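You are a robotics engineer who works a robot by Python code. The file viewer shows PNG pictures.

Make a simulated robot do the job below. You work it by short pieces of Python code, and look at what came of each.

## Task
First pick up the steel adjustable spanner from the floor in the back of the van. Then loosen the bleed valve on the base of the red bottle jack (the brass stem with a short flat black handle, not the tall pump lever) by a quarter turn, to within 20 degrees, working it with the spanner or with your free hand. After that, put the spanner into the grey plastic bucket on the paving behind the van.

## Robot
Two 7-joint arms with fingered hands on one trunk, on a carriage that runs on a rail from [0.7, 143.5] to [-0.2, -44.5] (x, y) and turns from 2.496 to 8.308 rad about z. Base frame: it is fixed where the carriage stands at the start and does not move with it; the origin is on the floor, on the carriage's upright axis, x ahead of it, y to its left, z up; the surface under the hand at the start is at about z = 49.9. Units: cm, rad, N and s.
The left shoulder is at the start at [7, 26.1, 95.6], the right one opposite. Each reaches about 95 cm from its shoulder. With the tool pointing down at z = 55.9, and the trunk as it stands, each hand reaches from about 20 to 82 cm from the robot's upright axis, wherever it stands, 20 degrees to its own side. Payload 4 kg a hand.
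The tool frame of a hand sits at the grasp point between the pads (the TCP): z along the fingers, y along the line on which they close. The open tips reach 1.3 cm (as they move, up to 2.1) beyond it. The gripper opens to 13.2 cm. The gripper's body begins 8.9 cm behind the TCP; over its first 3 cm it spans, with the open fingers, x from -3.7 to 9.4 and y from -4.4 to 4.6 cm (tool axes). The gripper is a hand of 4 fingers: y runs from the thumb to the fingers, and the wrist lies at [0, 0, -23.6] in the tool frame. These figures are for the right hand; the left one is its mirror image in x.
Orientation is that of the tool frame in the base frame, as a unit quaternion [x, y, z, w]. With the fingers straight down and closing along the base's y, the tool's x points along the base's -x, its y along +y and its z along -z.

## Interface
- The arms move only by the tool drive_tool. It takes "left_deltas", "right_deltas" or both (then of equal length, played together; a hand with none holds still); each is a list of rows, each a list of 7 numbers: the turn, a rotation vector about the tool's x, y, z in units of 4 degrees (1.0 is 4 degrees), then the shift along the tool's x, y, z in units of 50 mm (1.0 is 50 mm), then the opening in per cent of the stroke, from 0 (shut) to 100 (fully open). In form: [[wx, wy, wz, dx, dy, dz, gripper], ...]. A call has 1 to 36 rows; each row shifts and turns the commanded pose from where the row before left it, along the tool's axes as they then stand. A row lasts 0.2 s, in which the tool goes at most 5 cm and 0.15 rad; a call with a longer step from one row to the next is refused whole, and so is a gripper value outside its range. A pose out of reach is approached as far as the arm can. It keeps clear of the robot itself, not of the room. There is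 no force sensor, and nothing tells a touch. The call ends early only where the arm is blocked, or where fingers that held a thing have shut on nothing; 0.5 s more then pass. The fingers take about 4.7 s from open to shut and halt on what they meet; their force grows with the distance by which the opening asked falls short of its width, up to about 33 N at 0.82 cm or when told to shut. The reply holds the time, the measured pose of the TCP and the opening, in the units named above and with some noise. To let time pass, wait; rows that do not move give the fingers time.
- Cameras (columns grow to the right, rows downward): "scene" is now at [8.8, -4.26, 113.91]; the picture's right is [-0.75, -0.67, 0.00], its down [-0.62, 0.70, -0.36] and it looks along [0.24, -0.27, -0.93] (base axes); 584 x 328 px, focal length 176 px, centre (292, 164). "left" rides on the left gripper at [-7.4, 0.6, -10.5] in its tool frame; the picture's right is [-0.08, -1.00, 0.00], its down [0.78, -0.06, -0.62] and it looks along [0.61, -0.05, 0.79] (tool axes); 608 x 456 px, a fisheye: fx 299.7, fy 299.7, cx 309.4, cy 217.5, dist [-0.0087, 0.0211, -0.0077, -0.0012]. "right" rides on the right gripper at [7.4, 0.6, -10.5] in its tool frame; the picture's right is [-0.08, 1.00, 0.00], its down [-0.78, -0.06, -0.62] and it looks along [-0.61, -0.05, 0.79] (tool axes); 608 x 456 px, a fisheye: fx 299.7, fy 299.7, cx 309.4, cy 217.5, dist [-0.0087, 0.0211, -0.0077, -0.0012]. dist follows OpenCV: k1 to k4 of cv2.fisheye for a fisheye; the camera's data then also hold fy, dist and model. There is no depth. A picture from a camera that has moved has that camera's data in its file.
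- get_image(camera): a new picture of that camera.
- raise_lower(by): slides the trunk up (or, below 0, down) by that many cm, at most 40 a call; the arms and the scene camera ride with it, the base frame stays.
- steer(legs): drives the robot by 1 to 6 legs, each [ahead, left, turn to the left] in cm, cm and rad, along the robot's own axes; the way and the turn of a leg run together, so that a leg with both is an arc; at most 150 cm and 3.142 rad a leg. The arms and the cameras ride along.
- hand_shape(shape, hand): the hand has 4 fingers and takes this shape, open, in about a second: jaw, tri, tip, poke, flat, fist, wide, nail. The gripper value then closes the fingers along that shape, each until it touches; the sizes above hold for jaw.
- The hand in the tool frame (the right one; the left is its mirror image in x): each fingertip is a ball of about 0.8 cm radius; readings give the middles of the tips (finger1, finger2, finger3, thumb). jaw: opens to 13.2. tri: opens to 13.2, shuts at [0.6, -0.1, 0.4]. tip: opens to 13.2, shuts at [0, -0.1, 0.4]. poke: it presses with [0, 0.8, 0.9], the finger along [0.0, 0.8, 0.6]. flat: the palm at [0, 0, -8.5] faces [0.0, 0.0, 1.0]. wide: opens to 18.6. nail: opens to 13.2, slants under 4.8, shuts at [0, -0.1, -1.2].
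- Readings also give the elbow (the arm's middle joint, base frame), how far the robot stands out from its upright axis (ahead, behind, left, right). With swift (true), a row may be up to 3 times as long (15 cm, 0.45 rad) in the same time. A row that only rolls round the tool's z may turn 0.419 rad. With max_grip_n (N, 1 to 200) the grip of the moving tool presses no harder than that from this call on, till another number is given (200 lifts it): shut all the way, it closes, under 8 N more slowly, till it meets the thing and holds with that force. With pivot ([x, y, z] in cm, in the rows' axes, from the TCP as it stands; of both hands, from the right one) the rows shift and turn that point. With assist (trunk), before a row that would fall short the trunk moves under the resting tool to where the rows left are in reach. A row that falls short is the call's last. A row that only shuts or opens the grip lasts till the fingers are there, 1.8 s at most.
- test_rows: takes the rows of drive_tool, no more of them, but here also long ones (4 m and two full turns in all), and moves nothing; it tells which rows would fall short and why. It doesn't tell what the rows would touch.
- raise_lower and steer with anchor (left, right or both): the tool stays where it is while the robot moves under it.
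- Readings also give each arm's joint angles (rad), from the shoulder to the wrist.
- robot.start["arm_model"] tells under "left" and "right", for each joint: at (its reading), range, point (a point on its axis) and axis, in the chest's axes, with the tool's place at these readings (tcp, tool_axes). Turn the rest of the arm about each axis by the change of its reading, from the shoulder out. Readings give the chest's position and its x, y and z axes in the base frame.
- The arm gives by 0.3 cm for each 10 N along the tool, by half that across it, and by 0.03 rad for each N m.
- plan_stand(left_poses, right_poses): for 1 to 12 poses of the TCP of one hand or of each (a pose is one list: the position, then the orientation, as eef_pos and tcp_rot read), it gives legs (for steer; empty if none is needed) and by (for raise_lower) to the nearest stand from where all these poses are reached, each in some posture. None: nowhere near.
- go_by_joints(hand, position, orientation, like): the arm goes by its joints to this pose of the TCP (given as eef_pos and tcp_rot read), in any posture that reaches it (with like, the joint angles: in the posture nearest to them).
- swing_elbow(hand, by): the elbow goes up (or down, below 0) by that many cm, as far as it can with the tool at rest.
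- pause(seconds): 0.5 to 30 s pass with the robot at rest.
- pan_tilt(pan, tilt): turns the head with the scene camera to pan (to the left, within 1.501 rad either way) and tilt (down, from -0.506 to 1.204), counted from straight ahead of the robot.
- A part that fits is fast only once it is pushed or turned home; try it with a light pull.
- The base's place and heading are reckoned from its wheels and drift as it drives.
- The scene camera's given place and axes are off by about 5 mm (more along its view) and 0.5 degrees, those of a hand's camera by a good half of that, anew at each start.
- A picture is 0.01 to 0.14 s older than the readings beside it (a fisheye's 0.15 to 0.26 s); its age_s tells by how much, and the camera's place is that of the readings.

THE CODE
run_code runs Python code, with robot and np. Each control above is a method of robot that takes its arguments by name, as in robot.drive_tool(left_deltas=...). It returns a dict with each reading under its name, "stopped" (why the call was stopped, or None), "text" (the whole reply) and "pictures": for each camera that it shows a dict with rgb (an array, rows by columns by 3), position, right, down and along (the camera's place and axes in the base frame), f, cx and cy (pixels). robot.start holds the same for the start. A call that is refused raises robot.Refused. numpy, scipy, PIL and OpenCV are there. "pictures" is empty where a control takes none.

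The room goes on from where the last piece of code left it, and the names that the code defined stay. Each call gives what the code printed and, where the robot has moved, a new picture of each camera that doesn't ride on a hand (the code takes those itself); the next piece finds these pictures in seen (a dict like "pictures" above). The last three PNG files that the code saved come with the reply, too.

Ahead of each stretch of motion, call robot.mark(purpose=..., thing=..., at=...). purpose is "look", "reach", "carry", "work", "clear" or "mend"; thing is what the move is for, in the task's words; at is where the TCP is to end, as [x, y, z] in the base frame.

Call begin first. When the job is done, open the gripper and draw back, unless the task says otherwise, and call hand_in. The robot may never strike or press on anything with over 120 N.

Request:
begin()

```text
The code runs in /workdir/runs/start0.
time: 0.0
left_eef_pos: [56.48, 27.8, 87.29]
left_tcp_rot: [-0.001, 1.0, 0.0, 0.0]
left_width: 13.18
left_shape: jaw
left_fingertips: [[-2.22, 7.47, 0.53], [0.03, 7.34, 0.47], [2.25, 7.41, 0.53], [-0.01, -7.59, 0.45]]
left_joint angles: [1.573, 0.763, -1.131, 1.48, -1.611, 2.011, -0.86]
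left_elbow: [35.82, 49.68, 96.95]
right_eef_pos: [62.06, -25.06, 89.75]
right_tcp_rot: [-0.001, 1.0, 0.0, 0.0]
right_width: 13.21
right_shape: jaw
right_fingertips: [[2.2, 7.44, 0.45], [0.02, 7.36, 0.45], [-2.32, 7.33, 0.51], [-0.05, -7.5, 0.33]]
right_joint angles: [1.656, 0.6, -1.176, 1.203, -1.669, 2.009, 2.166]
right_elbow: [39.08, -44.89, 99.66]
trunk travel left (down, up): [-43.4, 50.6]
robot x, y, heading: [-0.12, -0.17, -0.001]
stands out: [71.3, 21.8, 164.5, 65.6]
chest position: [-0.02, 0.1, 95.56]
chest axes: [[1.0, 0.0, 0.0], [0.0, 1.0, 0.0], [0.0, 0.0, 1.0]]
head pan, tilt: [-0.841, 1.201]
at 0 s; pictures: scene
```

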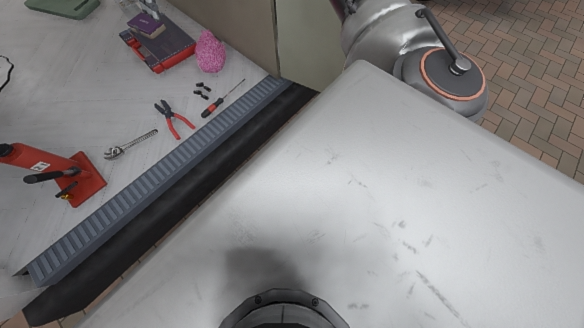

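```python
import json, cv2
from PIL import Image
s=robot.start
for k,v in s.items():
    if k not in('pictures',): print(k, ':', v)
def save(p,name,scale=2):
    im=Image.fromarray(p['rgb']); im=im.resize((im.width*scale,im.height*scale),Image.LANCZOS); im.save(name)
P={}
for c in ['scene','left','right']:
    r=robot.get_image(camera=c)
    p=r['pictures'][c]; P[c+'0']=p
    print(c,{k:v for k,v in p.items() if k!='rgb'})
    save(p,c+'0.png',3 if c=='scene' else 2)
```

```text
stopped : None
text : time: 0.0
left_eef_pos: [56.48, 27.8, 87.29]
left_tcp_rot: [-0.001, 1.0, 0.0, 0.0]
left_width: 13.18
left_shape: jaw
left_fingertips: [[-2.22, 7.47, 0.53], [0.03, 7.34, 0.47], [2.25, 7.41, 0.53], [-0.01, -7.59, 0.45]]
left_joint angles: [1.573, 0.763, -1.131, 1.48, -1.611, 2.011, -0.86]
left_elbow: [35.82, 49.68, 96.95]
right_eef_pos: [62.06, -25.06, 89.75]
right_tcp_rot: [-0.001, 1.0, 0.0, 0.0]
right_width: 13.21
right_shape: jaw
right_fingertips: [[2.2, 7.44, 0.45], [0.02, 7.36, 0.45], [-2.32, 7.33, 0.51], [-0.05, -7.5, 0.33]]
right_joint angles: [1.656, 0.6, -1.176, 1.203, -1.669, 2.009, 2.166]
right_elbow: [39.08, -44.89, 99.66]
trunk travel left (down, up): [-43.4, 50.6]
robot x, y, heading: [-0.12, -0.17, -0.001]
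stands out: [71.3, 21.8, 164.5, 65.6]
chest position: [-0.02, 0.1, 95.56]
chest axes: [[1.0, 0.0, 0.0], [0.0, 1.0, 0.0], [0.0, 0.0, 1.0]]
head pan, tilt: [-0.841, 1.201]
time : 0.0
left_eef_pos : [56.48, 27.8, 87.29]
left_tcp_rot : [-0.001, 1.0, 0.0, 0.0]
left_width : 13.18
left_shape : jaw
left_fingertips : [[-2.22, 7.47, 0.53], [0.03, 7.34, 0.47], [2.25, 7.41, 0.53], [-0.01, -7.59, 0.45]]
left_joint angles : [1.573, 0.763, -1.131, 1.48, -1.611, 2.011, -0.86]
left_elbow : [35.82, 49.68, 96.95]
right_eef_pos : [62.06, -25.06, 89.75]
right_tcp_rot : [-0.001, 1.0, 0.0, 0.0]
right_width : 13.21
right_shape : jaw
right_fingertips : [[2.2, 7.44, 0.45], [0.02, 7.36, 0.45], [-2.32, 7.33, 0.51], [-0.05, -7.5, 0.33]]
right_joint angles : [1.656, 0.6, -1.176, 1.203, -1.669, 2.009, 2.166]
right_elbow : [39.08, -44.89, 99.66]
trunk travel left (down, up) : [-43.4, 50.6]
robot x, y, heading : [-0.12, -0.17, -0.001]
stands out : [71.3, 21.8, 164.5, 65.6]
chest position : [-0.02, 0.1, 95.56]
chest axes : [[1.0, 0.0, 0.0], [0.0, 1.0, 0.0], [0.0, 0.0, 1.0]]
head pan, tilt : [-0.841, 1.201]
arm_model : {'left': {'at': [1.57324, 0.76184, -1.1315, 1.48056, -1.61146, 2.00992, -0.86097], 'range': [[-1.15192, 2.96706], [-0.40143, 2.56563], [-2.56563, 2.56563], [0.03491, 2.51327], [-2.86234, 2.86234], [-2.00713, 2.00713], [-3.00197, 3.00197]], 'point': [[7.0, 18.79, 0.0], [7.0, 26.1, 0.0], [15.09, 33.82, 0.02], [35.91, 49.77, 1.4], [45.25, 45.87, 5.78], [56.45, 27.71, 15.34], [56.45, 27.71, 9.84]], 'axis': [[0.0, -1.0, 0.0], [-0.0024, 0.0, 1.0], [-0.7235, -0.6903, -0.0017], [0.2957, -0.3077, -0.9043], [-0.6864, 0.5899, -0.4252], [0.6518, 0.7584, 0.0], [-0.0001, 0.0, 1.0]], 'slides': [False, False, False, False, False, False, False], 'tcp': [56.46, 27.71, -8.3], 'tool_axes': [[-1.0, 0.0001, -0.0001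], [0.0001, 1.0, 0.0], [0.0001, 0.0, -1.0]]}, 'right': {'at': [1.65719, 0.5997, -1.17618, 1.20253, -1.66784, 2.00957, 2.16648], 'range': [[-1.15192, 2.96706], [-0.40143, 2.56563], [-2.56563, 2.56563], [0.03491, 2.51327], [-2.86234, 2.86234], [-2.00713, 2.00713], [-3.00197, 3.00197]], 'point': [[7.0, -18.79, 0.0], [7.0, -26.1, 0.0], [16.19, -32.41, 0.8], [39.17, -44.75, 3.99], [48.95, -41.89, 8.21], [62.15, -25.12, 17.76], [62.15, -25.12, 12.26]], 'axis': [[0.0, -1.0, 0.0], [0.0862, 0.0, -0.9963], [0.8224, -0.5644, 0.0712], [-0.2958, -0.3174, 0.901], [0.7494, 0.5078, 0.4249], [-0.561, 0.8278, 0.0], [0.0, 0.0, -1.0]], 'slides': [False, False, False, False, False, False, False], 'tcp': [62.15, -25.12, -5.88], 'tool_axes': [[-1.0, 0.0001, 0.0], [0.0001, 1.0, 0.0], [0.0, 0.0, -1.0]]}}
scene {'position': array([  8.8 ,  -4.26, 113.91]), 'right': array([-0.7458, -0.6661,  0.    ]), 'down': array([-0.6209,  0.6951, -0.3624]), 'along': array([ 0.2414, -0.2703, -0.932 ]), 'f': 175.9, 'cx': 292.0, 'cy': 164.0, 'age_s': 0.117}
left {'position': array([63.91, 28.26, 97.93]), 'right': array([ 0.0767, -0.9971,  0.    ]), 'down': array([-0.785 , -0.0604,  0.6165]), 'along': array([-0.6146, -0.0472, -0.7874]), 'f': 299.7, 'cx': 309.4, 'cy': 217.5, 'fy': 299.7, 'dist': array([-0.0087,  0.0211, -0.0077, -0.0012]), 'model': 'fisheye', 'age_s': 0.179}
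right {'position': array([ 54.65, -24.58, 100.39]), 'right': array([ 7.69e-02,  9.97e-01, -1.00e-04]), 'down': array([ 0.7848, -0.0605,  0.6167]), 'along': array([ 0.6148, -0.0476, -0.7872]), 'f': 299.7, 'cx': 309.4, 'cy': 217.5, 'fy': 299.7, 'dist': array([-0.0087,  0.0211, -0.0077, -0.0012]), 'model': 'fisheye', 'age_s': 0.204}
at 0 s; pictures: scene0.png, left0.png, right0.png
```

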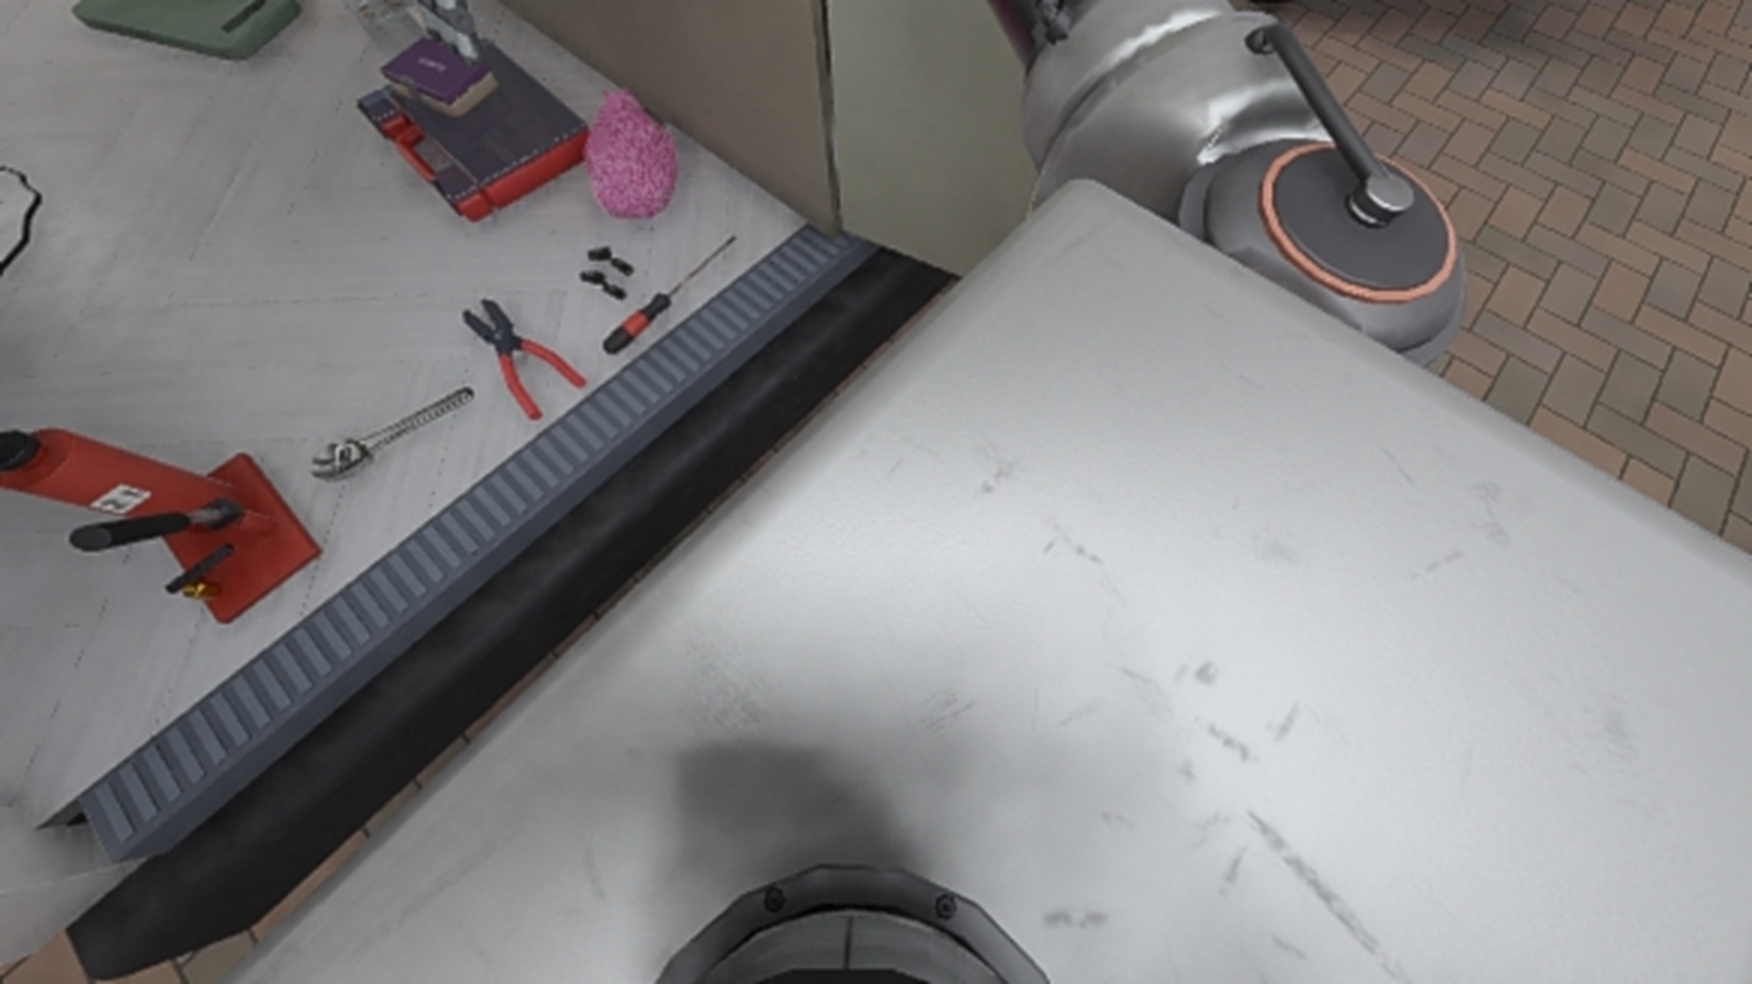

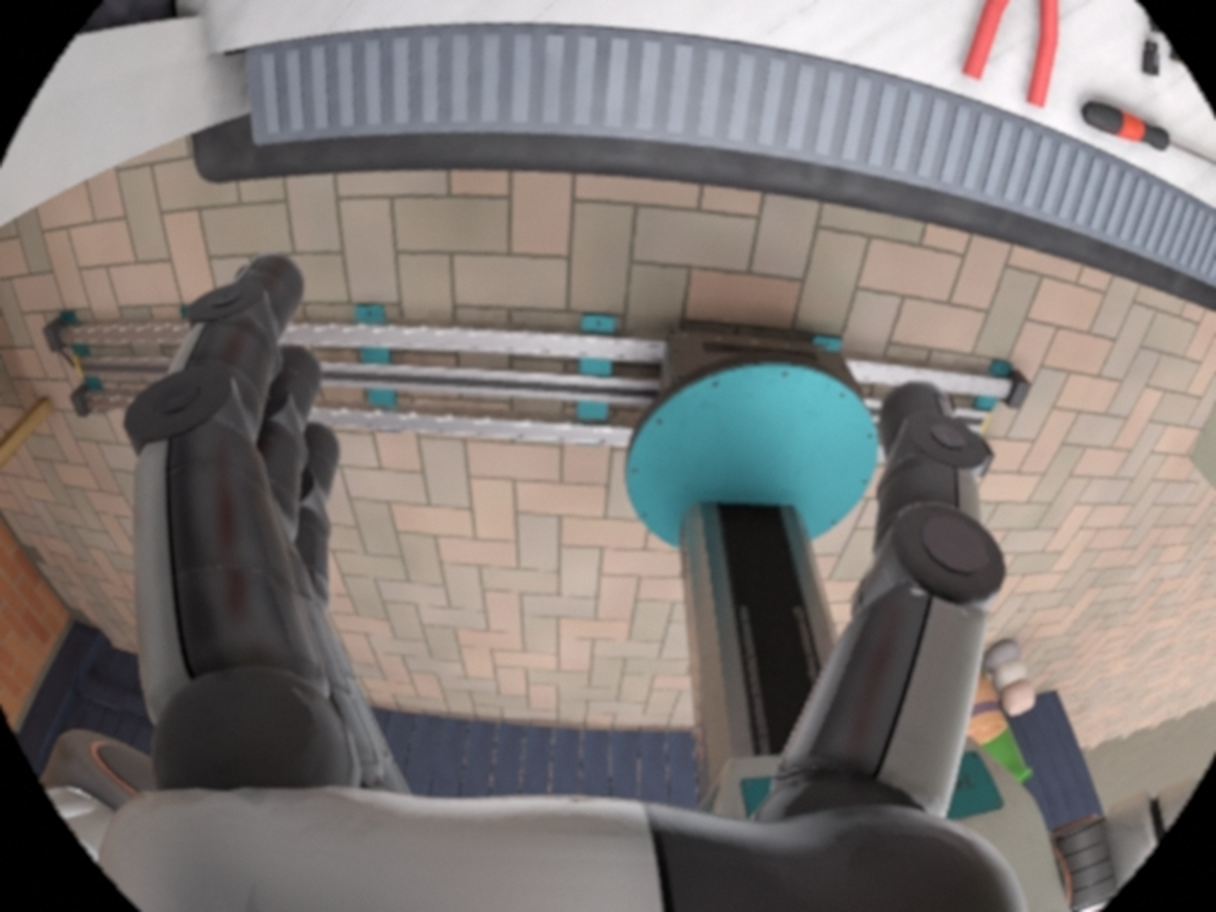

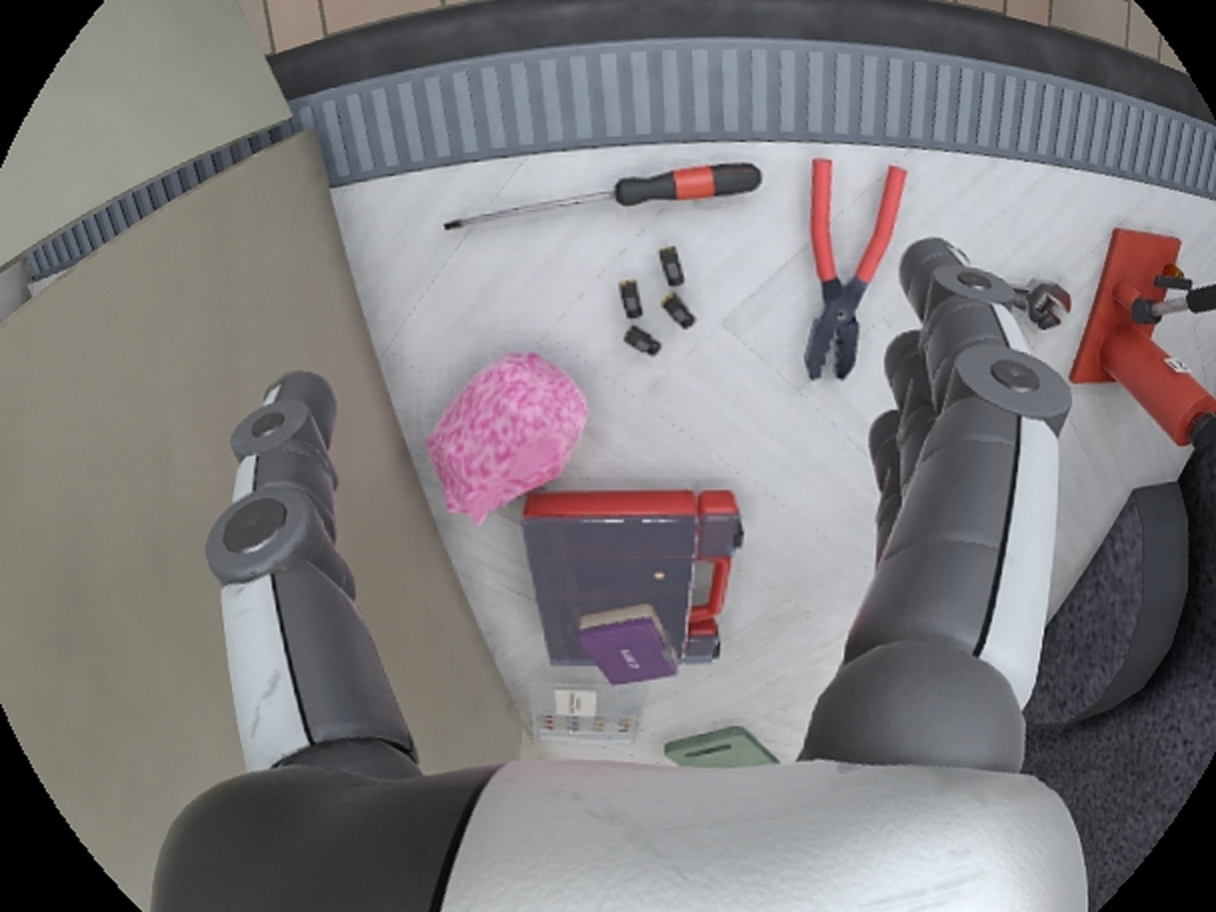

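```python
robot.mark(purpose="look", thing="bottle jack and spanner", at=[62.06,-25.06,89.75])
r=robot.pan_tilt(pan=0.3,tilt=0.75)
print(r['text'])
p=r['pictures']['scene']; P['scene1']=p
print({k:v for k,v in p.items() if k!='rgb'})
save(p,'s1.png',3)
```

```text
time: 1.8
left_eef_pos: [56.48, 27.8, 87.29]
left_tcp_rot: [-0.001, 1.0, 0.0, 0.0]
left_width: 13.18
left_shape: jaw
left_fingertips: [[-2.22, 7.47, 0.53], [0.03, 7.34, 0.47], [2.25, 7.41, 0.53], [-0.01, -7.59, 0.45]]
left_joint angles: [1.573, 0.763, -1.131, 1.48, -1.611, 2.011, -0.86]
left_elbow: [35.82, 49.68, 96.95]
right_eef_pos: [62.06, -25.06, 89.75]
right_tcp_rot: [-0.001, 1.0, 0.0, 0.0]
right_width: 13.21
right_shape: jaw
right_fingertips: [[2.2, 7.44, 0.45], [0.02, 7.36, 0.45], [-2.32, 7.33, 0.51], [-0.05, -7.5, 0.33]]
right_joint angles: [1.656, 0.6, -1.176, 1.203, -1.669, 2.009, 2.166]
right_elbow: [39.08, -44.89, 99.66]
trunk travel left (down, up): [-43.4, 50.6]
robot x, y, heading: [-0.12, -0.17, -0.001]
stands out: [71.3, 21.8, 164.5, 65.6]
chest position: [-0.02, 0.1, 95.56]
chest axes: [[1.0, 0.0, 0.0], [0.0, 1.0, 0.0], [0.0, 0.0, 1.0]]
head pan, tilt: [0.3, 0.752]
Traceback (most recent call last):
  File "code2", line 5, in <module>
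    p=r['pictures']['scene']; P['scene1']=p
      ~~~~~~~~~~~~~^^^^^^^^^
KeyError: 'scene'
at 2 s; pictures: scene
```

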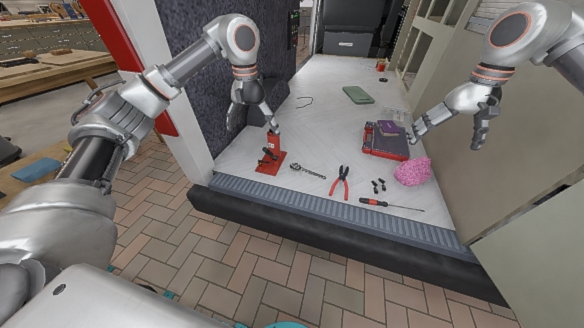

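```python
p=seen['scene']; P['scene1']=p
print({k:v for k,v in p.items() if k!='rgb'})
save(p,'s1.png',3)
def crop(p,x0,y0,x1,y1,name,sc=8,grid=True):
    from PIL import ImageDraw
    im=Image.fromarray(p['rgb'] if isinstance(p,dict) else p).crop((x0,y0,x1,y1)).resize(((x1-x0)*sc,(y1-y0)*sc),Image.BICUBIC)
    if grid:
        d=ImageDraw.Draw(im)
        st=10 if (x1-x0)<160 else 20
        for x in range((x0//st+1)*st,x1,st):
            X=(x-x0+.5)*sc; d.line([(X,0),(X,8)],fill=(255,255,0)); d.text((X+2,8),str(x),fill=(255,255,0))
        for y in range((y0//st+1)*st,y1,st):
            Y=(y-y0+.5)*sc; d.line([(0,Y),(8,Y)],fill=(255,255,0)); d.text((10,Y-4),str(y),fill=(255,255,0))
    im.save(name)
def avg(cam,n=8):
    ps=[robot.get_image(camera=cam)['pictures'][cam] for i in range(n)]
    p=dict(ps[-1]); p['rgb']=np.mean([q['rgb'].astype(float) for q in ps],0).round().astype(np.uint8); return p
p=avg('scene'); P['scene1']=p
crop(p,230,110,360,210,'c1.png',10)
```

```text
{'position': array([ 13.15,   2.53, 117.16]), 'right': array([ 0.2959, -0.9552,  0.    ]), 'down': array([-0.6526, -0.2022, -0.7303]), 'along': array([ 0.6976,  0.2161, -0.6832]), 'f': 175.9, 'cx': 292.0, 'cy': 164.0, 'age_s': 0.139}
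at 2 s; pictures: s1.png, c1.png
```

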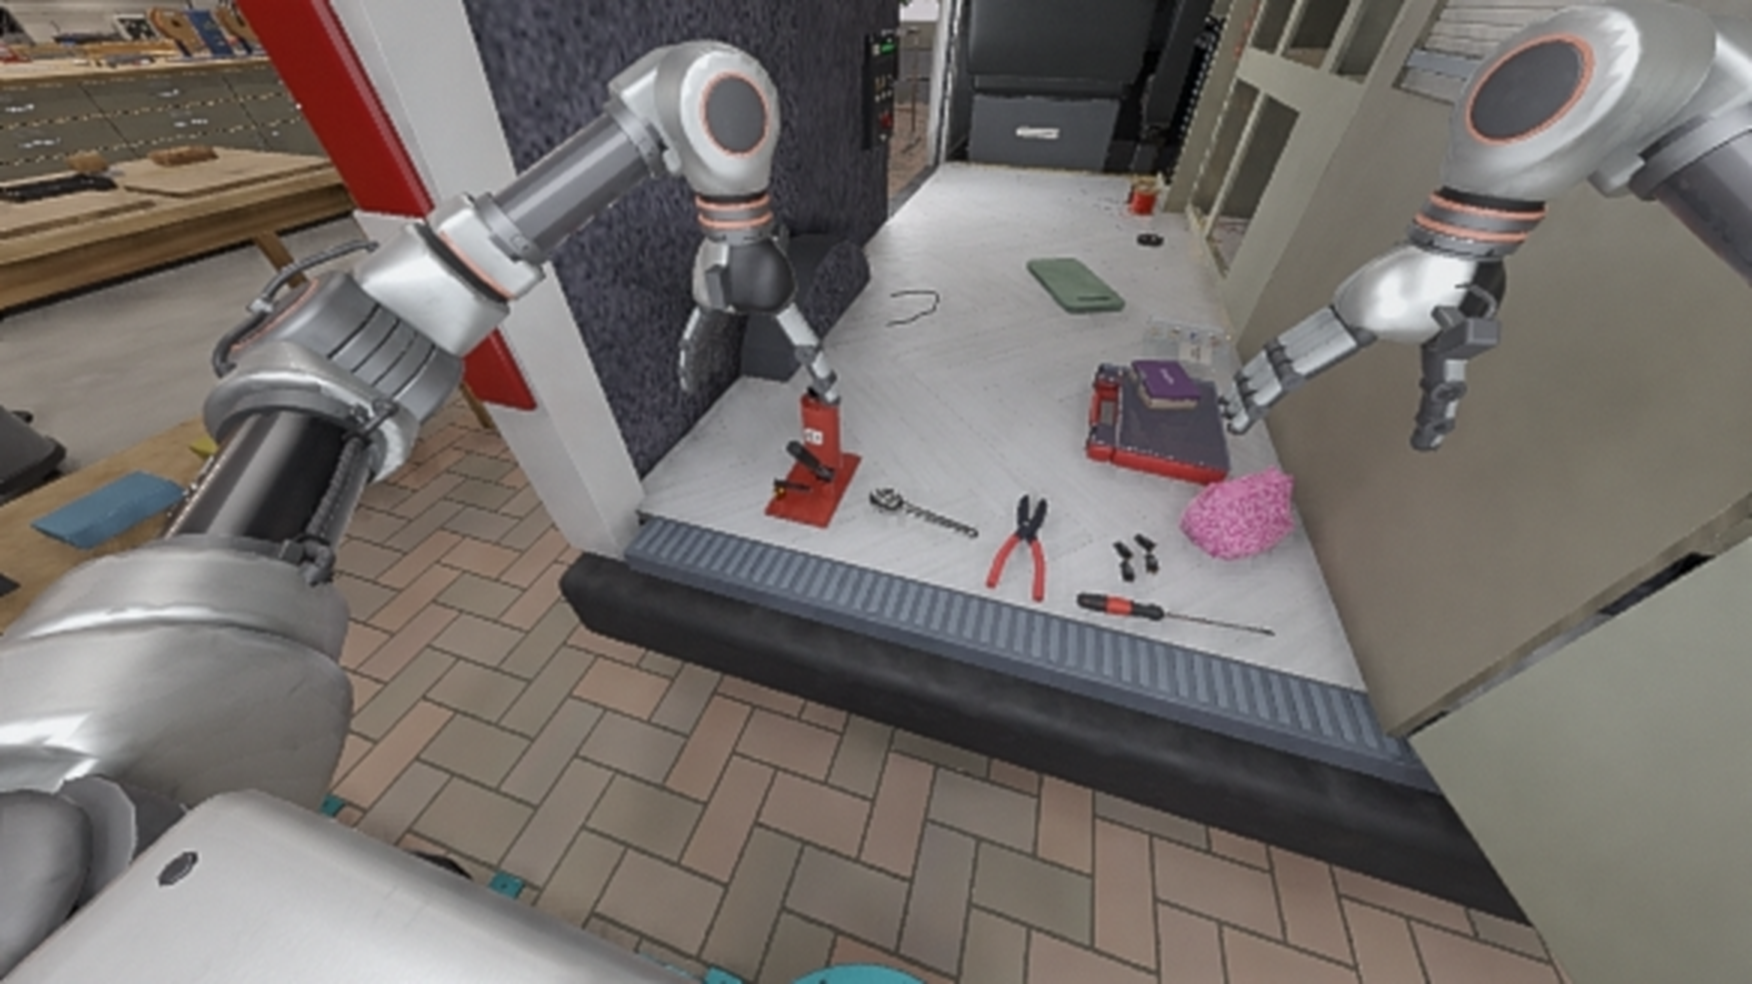

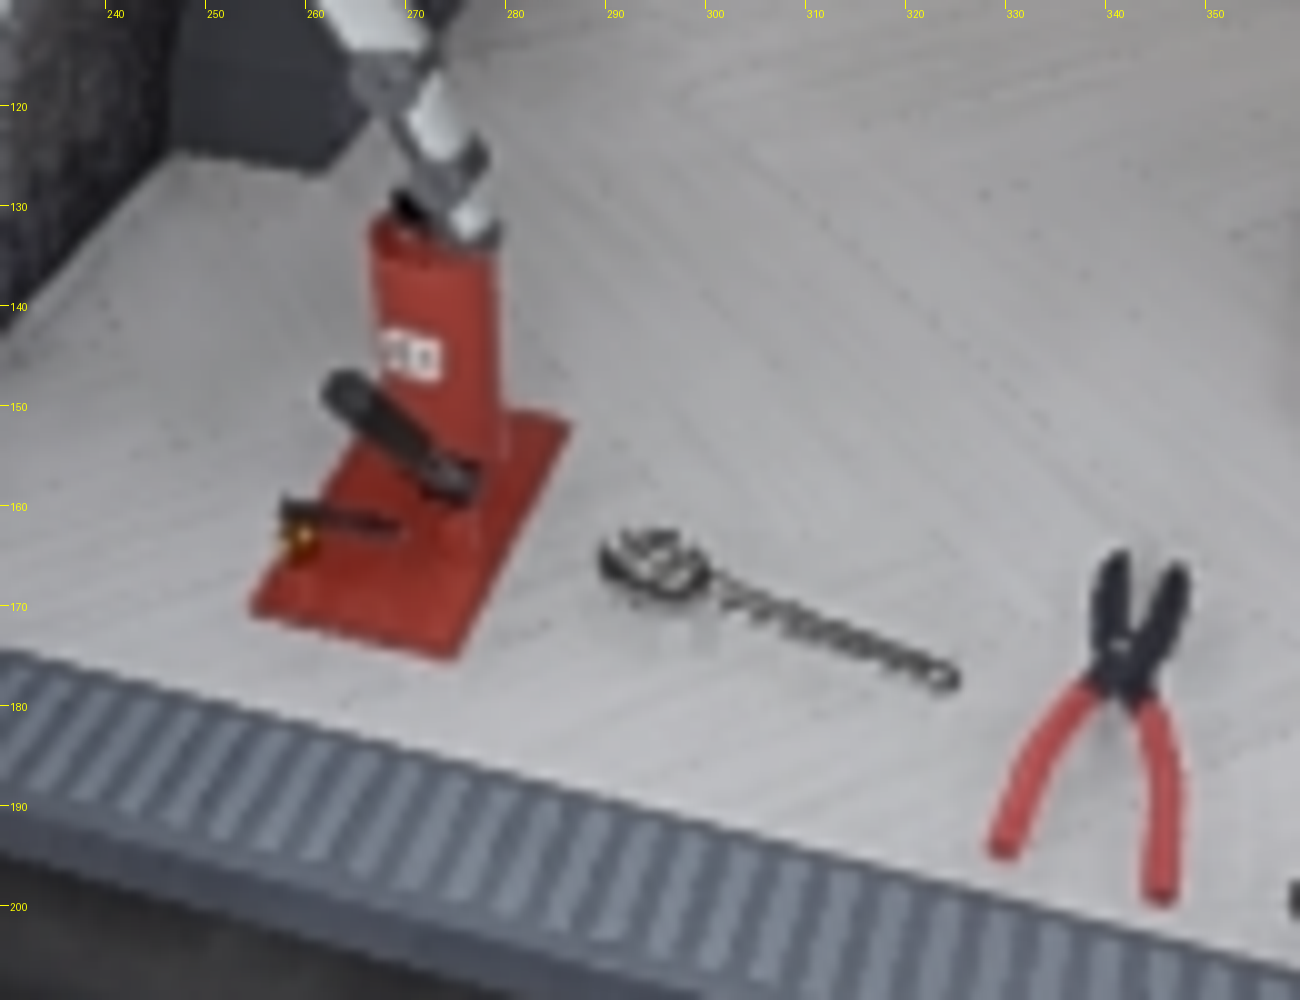

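```python
from scipy.spatial.transform import Rotation as Rot
np.set_printoptions(precision=2,suppress=True)
def ray(p,u,v):
    x=(u-p['cx'])/p['f']; y=(v-p['cy'])/p.get('fy',p['f'])
    if p.get('model')=='fisheye':
        td=np.hypot(x,y); t=td; k=p['dist']
        for i in range(20):
            f=t*(1+k[0]*t**2+k[1]*t**4+k[2]*t**6+k[3]*t**8)-td
            df=1+3*k[0]*t**2+5*k[1]*t**4+7*k[2]*t**6+9*k[3]*t**8
            t-=f/df
        d=np.array([np.sin(t)*x/max(td,1e-9),np.sin(t)*y/max(td,1e-9),np.cos(t)])
    else: d=np.array([x,y,1.]); d/=np.linalg.norm(d)
    return np.array(p['position'],float), d[0]*np.array(p['right'])+d[1]*np.array(p['down'])+d[2]*np.array(p['along'])
def proj(p,X):
    d=np.array(X,float)-p['position']; x,y,z=d@p['right'],d@p['down'],d@p['along']
    if p.get('model')=='fisheye':
        r=np.hypot(x,y); t=np.arctan2(r,z); k=p['dist']; td=t*(1+k[0]*t**2+k[1]*t**4+k[2]*t**6+k[3]*t**8)
        return np.array([p['cx']+p['f']*td*x/r,p['cy']+p['fy']*td*y/r])
    return np.array([p['cx']+p['f']*x/z,p['cy']+p['f']*y/z])
def onz(p,u,v,z):
    o,d=ray(p,u,v); return o+d*(z-o[2])/d[2]
def tri(obs):
    A=np.zeros((3,3));b=np.zeros(3)
    for p,u,v in obs:
        o,d=ray(p,u,v); M=np.eye(3)-np.outer(d,d); A+=M; b+=M@o
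    X=np.linalg.solve(A,b)
    return X,[np.round(proj(p,X)-[u,v],1) for p,u,v in obs]
p=P['scene1']
for n,(u,v) in dict(head=(289.5,164.5),headc=(295,166),end=(325,177.5),b1=(254.5,171),b2=(275,175.5),b3=(286.5,152),plierL=(329.5,195),plierR=(345.5,200)).items(): print(n,onz(p,u,v,50.3))
p=P['scene0']
for n,(u,v) in dict(head=(104,155),end=(157,132),b1=(74,207),b2=(106,184),b3=(82,151)).items(): print(n,onz(p,u,v,50.3))
print('dark',onz(P['scene0'],430,2,0),onz(P['scene0'],490,5,0))
P['right0']=avg('right')
crop(P['right0'],460,90,608,240,'c2.png',8)
crop(P['scene0'],0,110,170,220,'c3.png',8)
```

```text
head [80.62 24.88 50.3 ]
headc [80.37 21.63 50.3 ]
end [76.73  4.46 50.3 ]
b1 [70.27 41.18 50.3 ]
b2 [70.44 29.53 50.3 ]
b3 [90.51 29.95 50.3 ]
plierL [66.32  0.62 50.3 ]
plierR [65.67 -6.77 50.3 ]
head [83.33 24.02 50.3 ]
end [76.87  4.15 50.3 ]
b1 [71.99 40.94 50.3 ]
b2 [71.51 29.28 50.3 ]
b3 [91.56 29.02 50.3 ]
dark [  52.24 -277.13   -0.  ] [   1.85 -314.92    0.  ]
at 2 s; pictures: c2.png, c3.png
```

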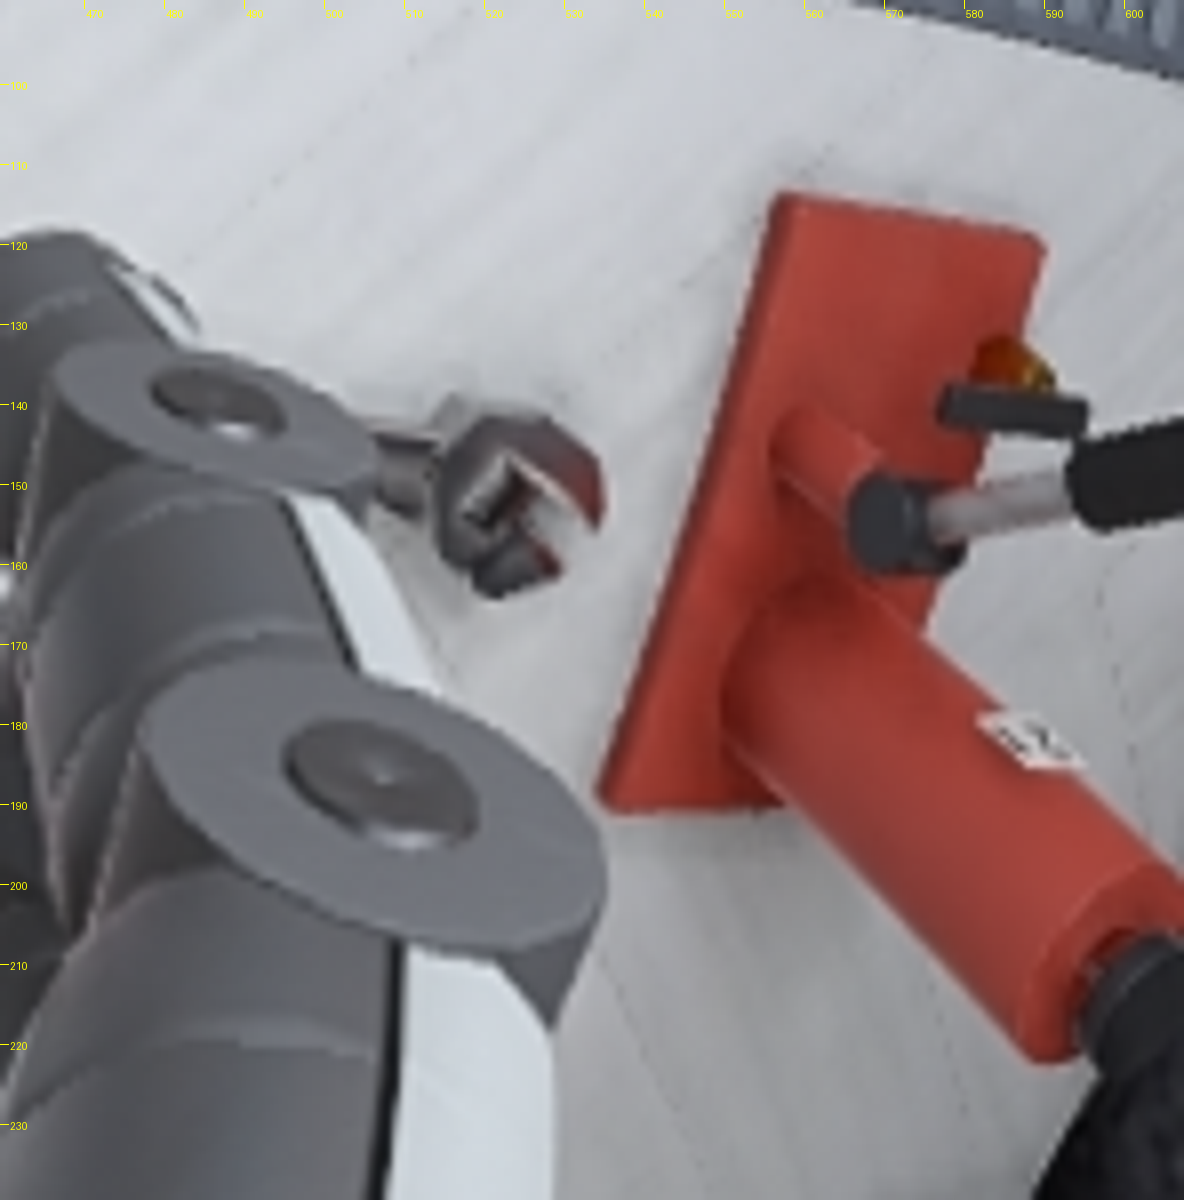

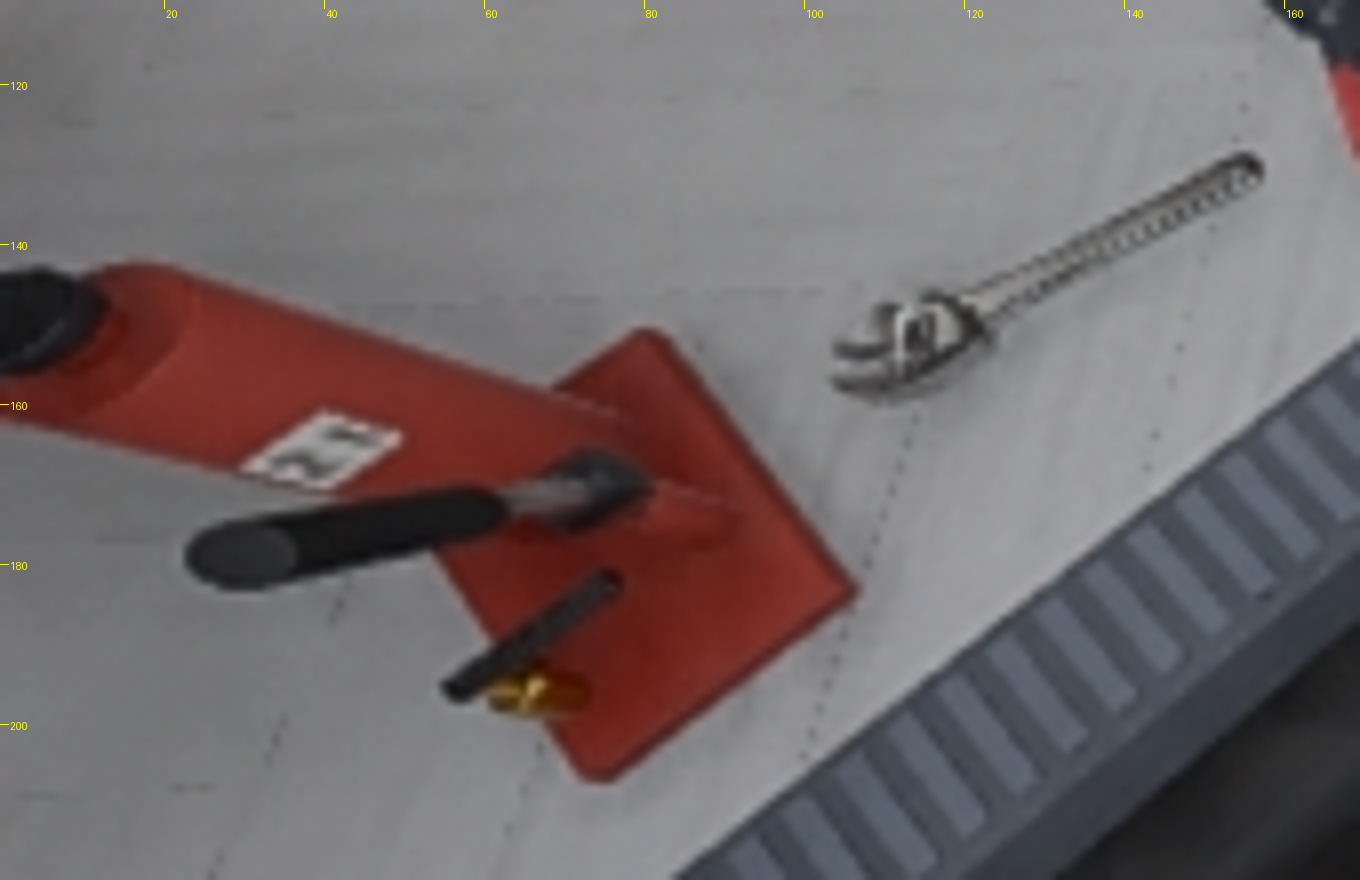

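```python
S0,S1,R0=P['scene0'],P['scene1'],P['right0']
pts={
'base near-left':[(S0,74,207),(S1,254.3,170),(R0,589.5,119)],
'base near-right':[(S0,105,183),(S1,274.8,174.5),(R0,558.5,113)],
'base far-right':[(S0,80,150),(S1,286.3,151.3),(R0,536,190.5)],
'handle tip':[(S0,76,181),(S1,269,161.7),(R0,578,140)],
'handle tail':[(S0,55,195.5),(S1,257.3,159.8),(R0,595,141.5)],
'stem base':[(S0,69.5,195.8),(S1,259.3,164),(R0,584,135)],
'lever top':[(S0,29.5,178.5),(S1,263.8,148.3)],
'pump head':[(S0,72,170),(S1,274.3,157),(R0,574,155)],
'body top':[(S0,9,152),(S1,272,132.5),(R0,599,210)],
'jaw1':[(S0,103.5,156.5),(S1,289.3,164),(R0,534,155)],
'jaw2':[(S0,103.5,152.5),(S1,291.5,162.7),(R0,529,160.5)],
}
for k,o in pts.items(): print(k,*tri(o))
print('plierL',*tri([(S0,178.5,138.3),(S1,329.3,195),(R0,449,84),(P['left0'],486.5,38.5)]))
print('plierR',*tri([(S0,194,127.5),(S1,345.3,199.5),(R0,411,80),(P['left0'],518.5,52.5)]))
```

```text
base near-left [70.25 40.35 50.94] [array([1.8, 1.9]), array([1.4, 0.5]), array([2.8, 3.4])]
base near-right [70.13 28.67 51.1 ] [array([2.3, 1.7]), array([1.4, 0.7]), array([3.9, 4.4])]
base far-right [90.52 29.15 50.71] [array([1.7, 2.3]), array([1.5, 0.4]), array([2.6, 3.7])]
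handle tip [74.35 33.15 55.09] [array([1.5, 2.2]), array([1.6, 0.8]), array([3.1, 4.1])]
handle tail [74.17 39.77 55.18] [array([2.7, 2.4]), array([1.6, 0.2]), array([2.9, 3.7])]
stem base [74.31 39.09 51.83] [array([1.8, 2.1]), array([1.6, 0.7]), array([3.1, 4. ])]
lever top [68.38 32.09 69.48] [array([-0.2,  2.3]), array([ 1.2, -0.6])]
pump head [77.16 31.19 56.78] [array([1.9, 2.5]), array([1.6, 0.4]), array([2.8, 3.8])]
body top [84.68 34.91 66.57] [array([2.5, 2.7]), array([1.2, 0.2]), array([1.9, 3.3])]
jaw1 [80.43 24.06 51.07] [array([2.1, 2.3]), array([1.5, 0. ]), array([2.8, 3.4])]
jaw2 [81.99 23.23 50.96] [array([2.4, 2.5]), array([ 1.6, -0.1]), array([3.1, 3.7])]
plierL [66.24 -0.18 50.85] [array([1.5, 1.2]), array([ 2.1, -0.2]), array([4.2, 2.8]), array([-1.9,  0.1])]
plierR [65.85 -7.47 50.83] [array([1.2, 1.1]), array([ 2.1, -0.1]), array([4.2, 2.9]), array([-1.6,  0.3])]
at 2 s; pictures: none, as the robot has not moved
```

```python
robot.mark(purpose="look", thing="grey plastic bucket", at=[62.06,-25.06,89.75])
r=robot.pan_tilt(pan=1.45,tilt=0.6)
p=avg('scene',4); P['scene2']=p
print({k:v for k,v in p.items() if k!='rgb'})
save(p,'s2.png',3)
```

```text
{'position': array([  6.11,   9.07, 118.51]), 'right': array([ 0.99, -0.12,  0.  ]), 'down': array([-0.07, -0.56, -0.83]), 'along': array([ 0.1 ,  0.82, -0.56]), 'f': 175.9, 'cx': 292.0, 'cy': 164.0, 'age_s': 0.136}
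at 4 s; pictures: scene, s2.png
```

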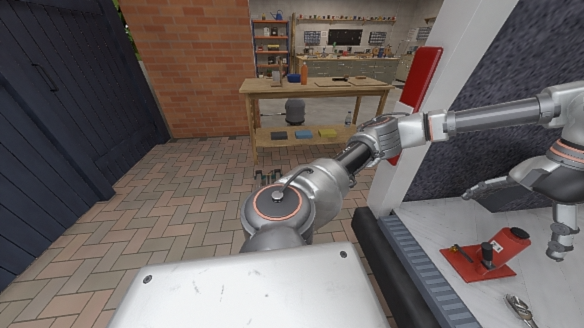

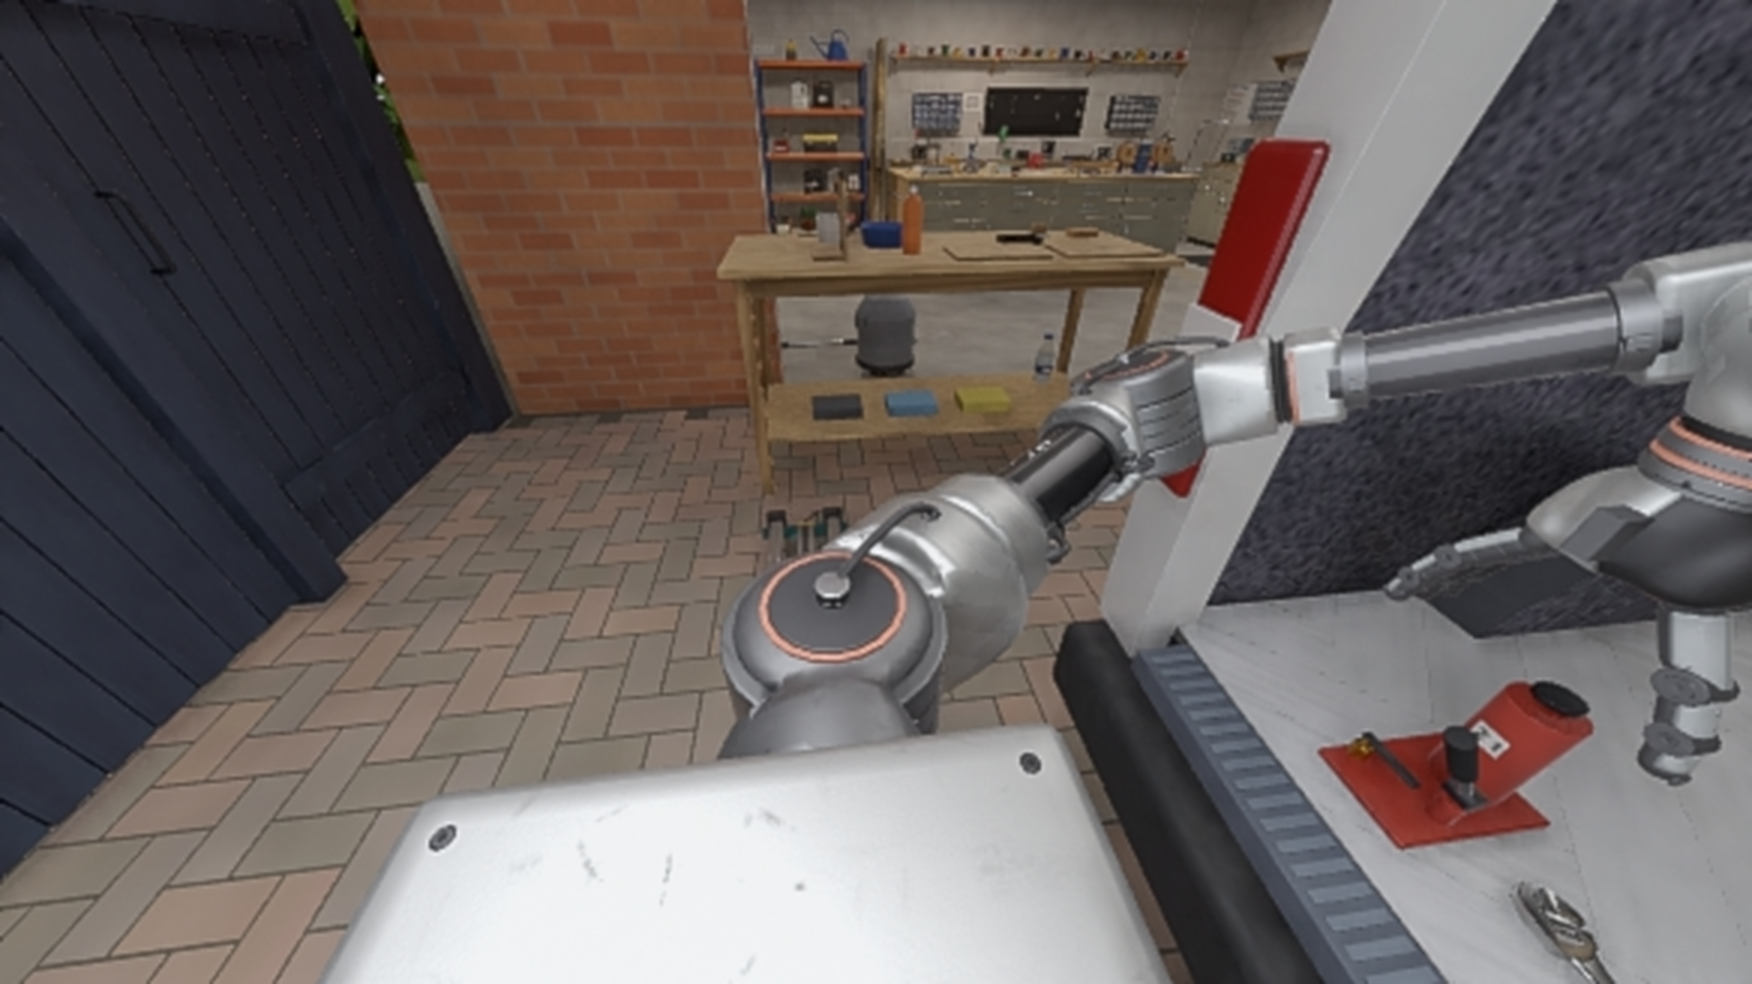

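```python
P['left0']=avg('left')
crop(P['left0'],440,280,608,456,'c1.png',6)
r=robot.pan_tilt(pan=-1.5,tilt=0.6)
p=avg('scene',4); P['scene3']=p
print({k:v for k,v in p.items() if k!='rgb'})
save(p,'s3.png',3)
```

```text
{'position': array([  5.66,  -9.11, 118.51]), 'right': array([-1.  , -0.07,  0.  ]), 'down': array([-0.04,  0.56, -0.83]), 'along': array([ 0.06, -0.82, -0.56]), 'f': 175.9, 'cx': 292.0, 'cy': 164.0, 'age_s': 0.13}
at 6 s; pictures: scene, c1.png, s3.png
```

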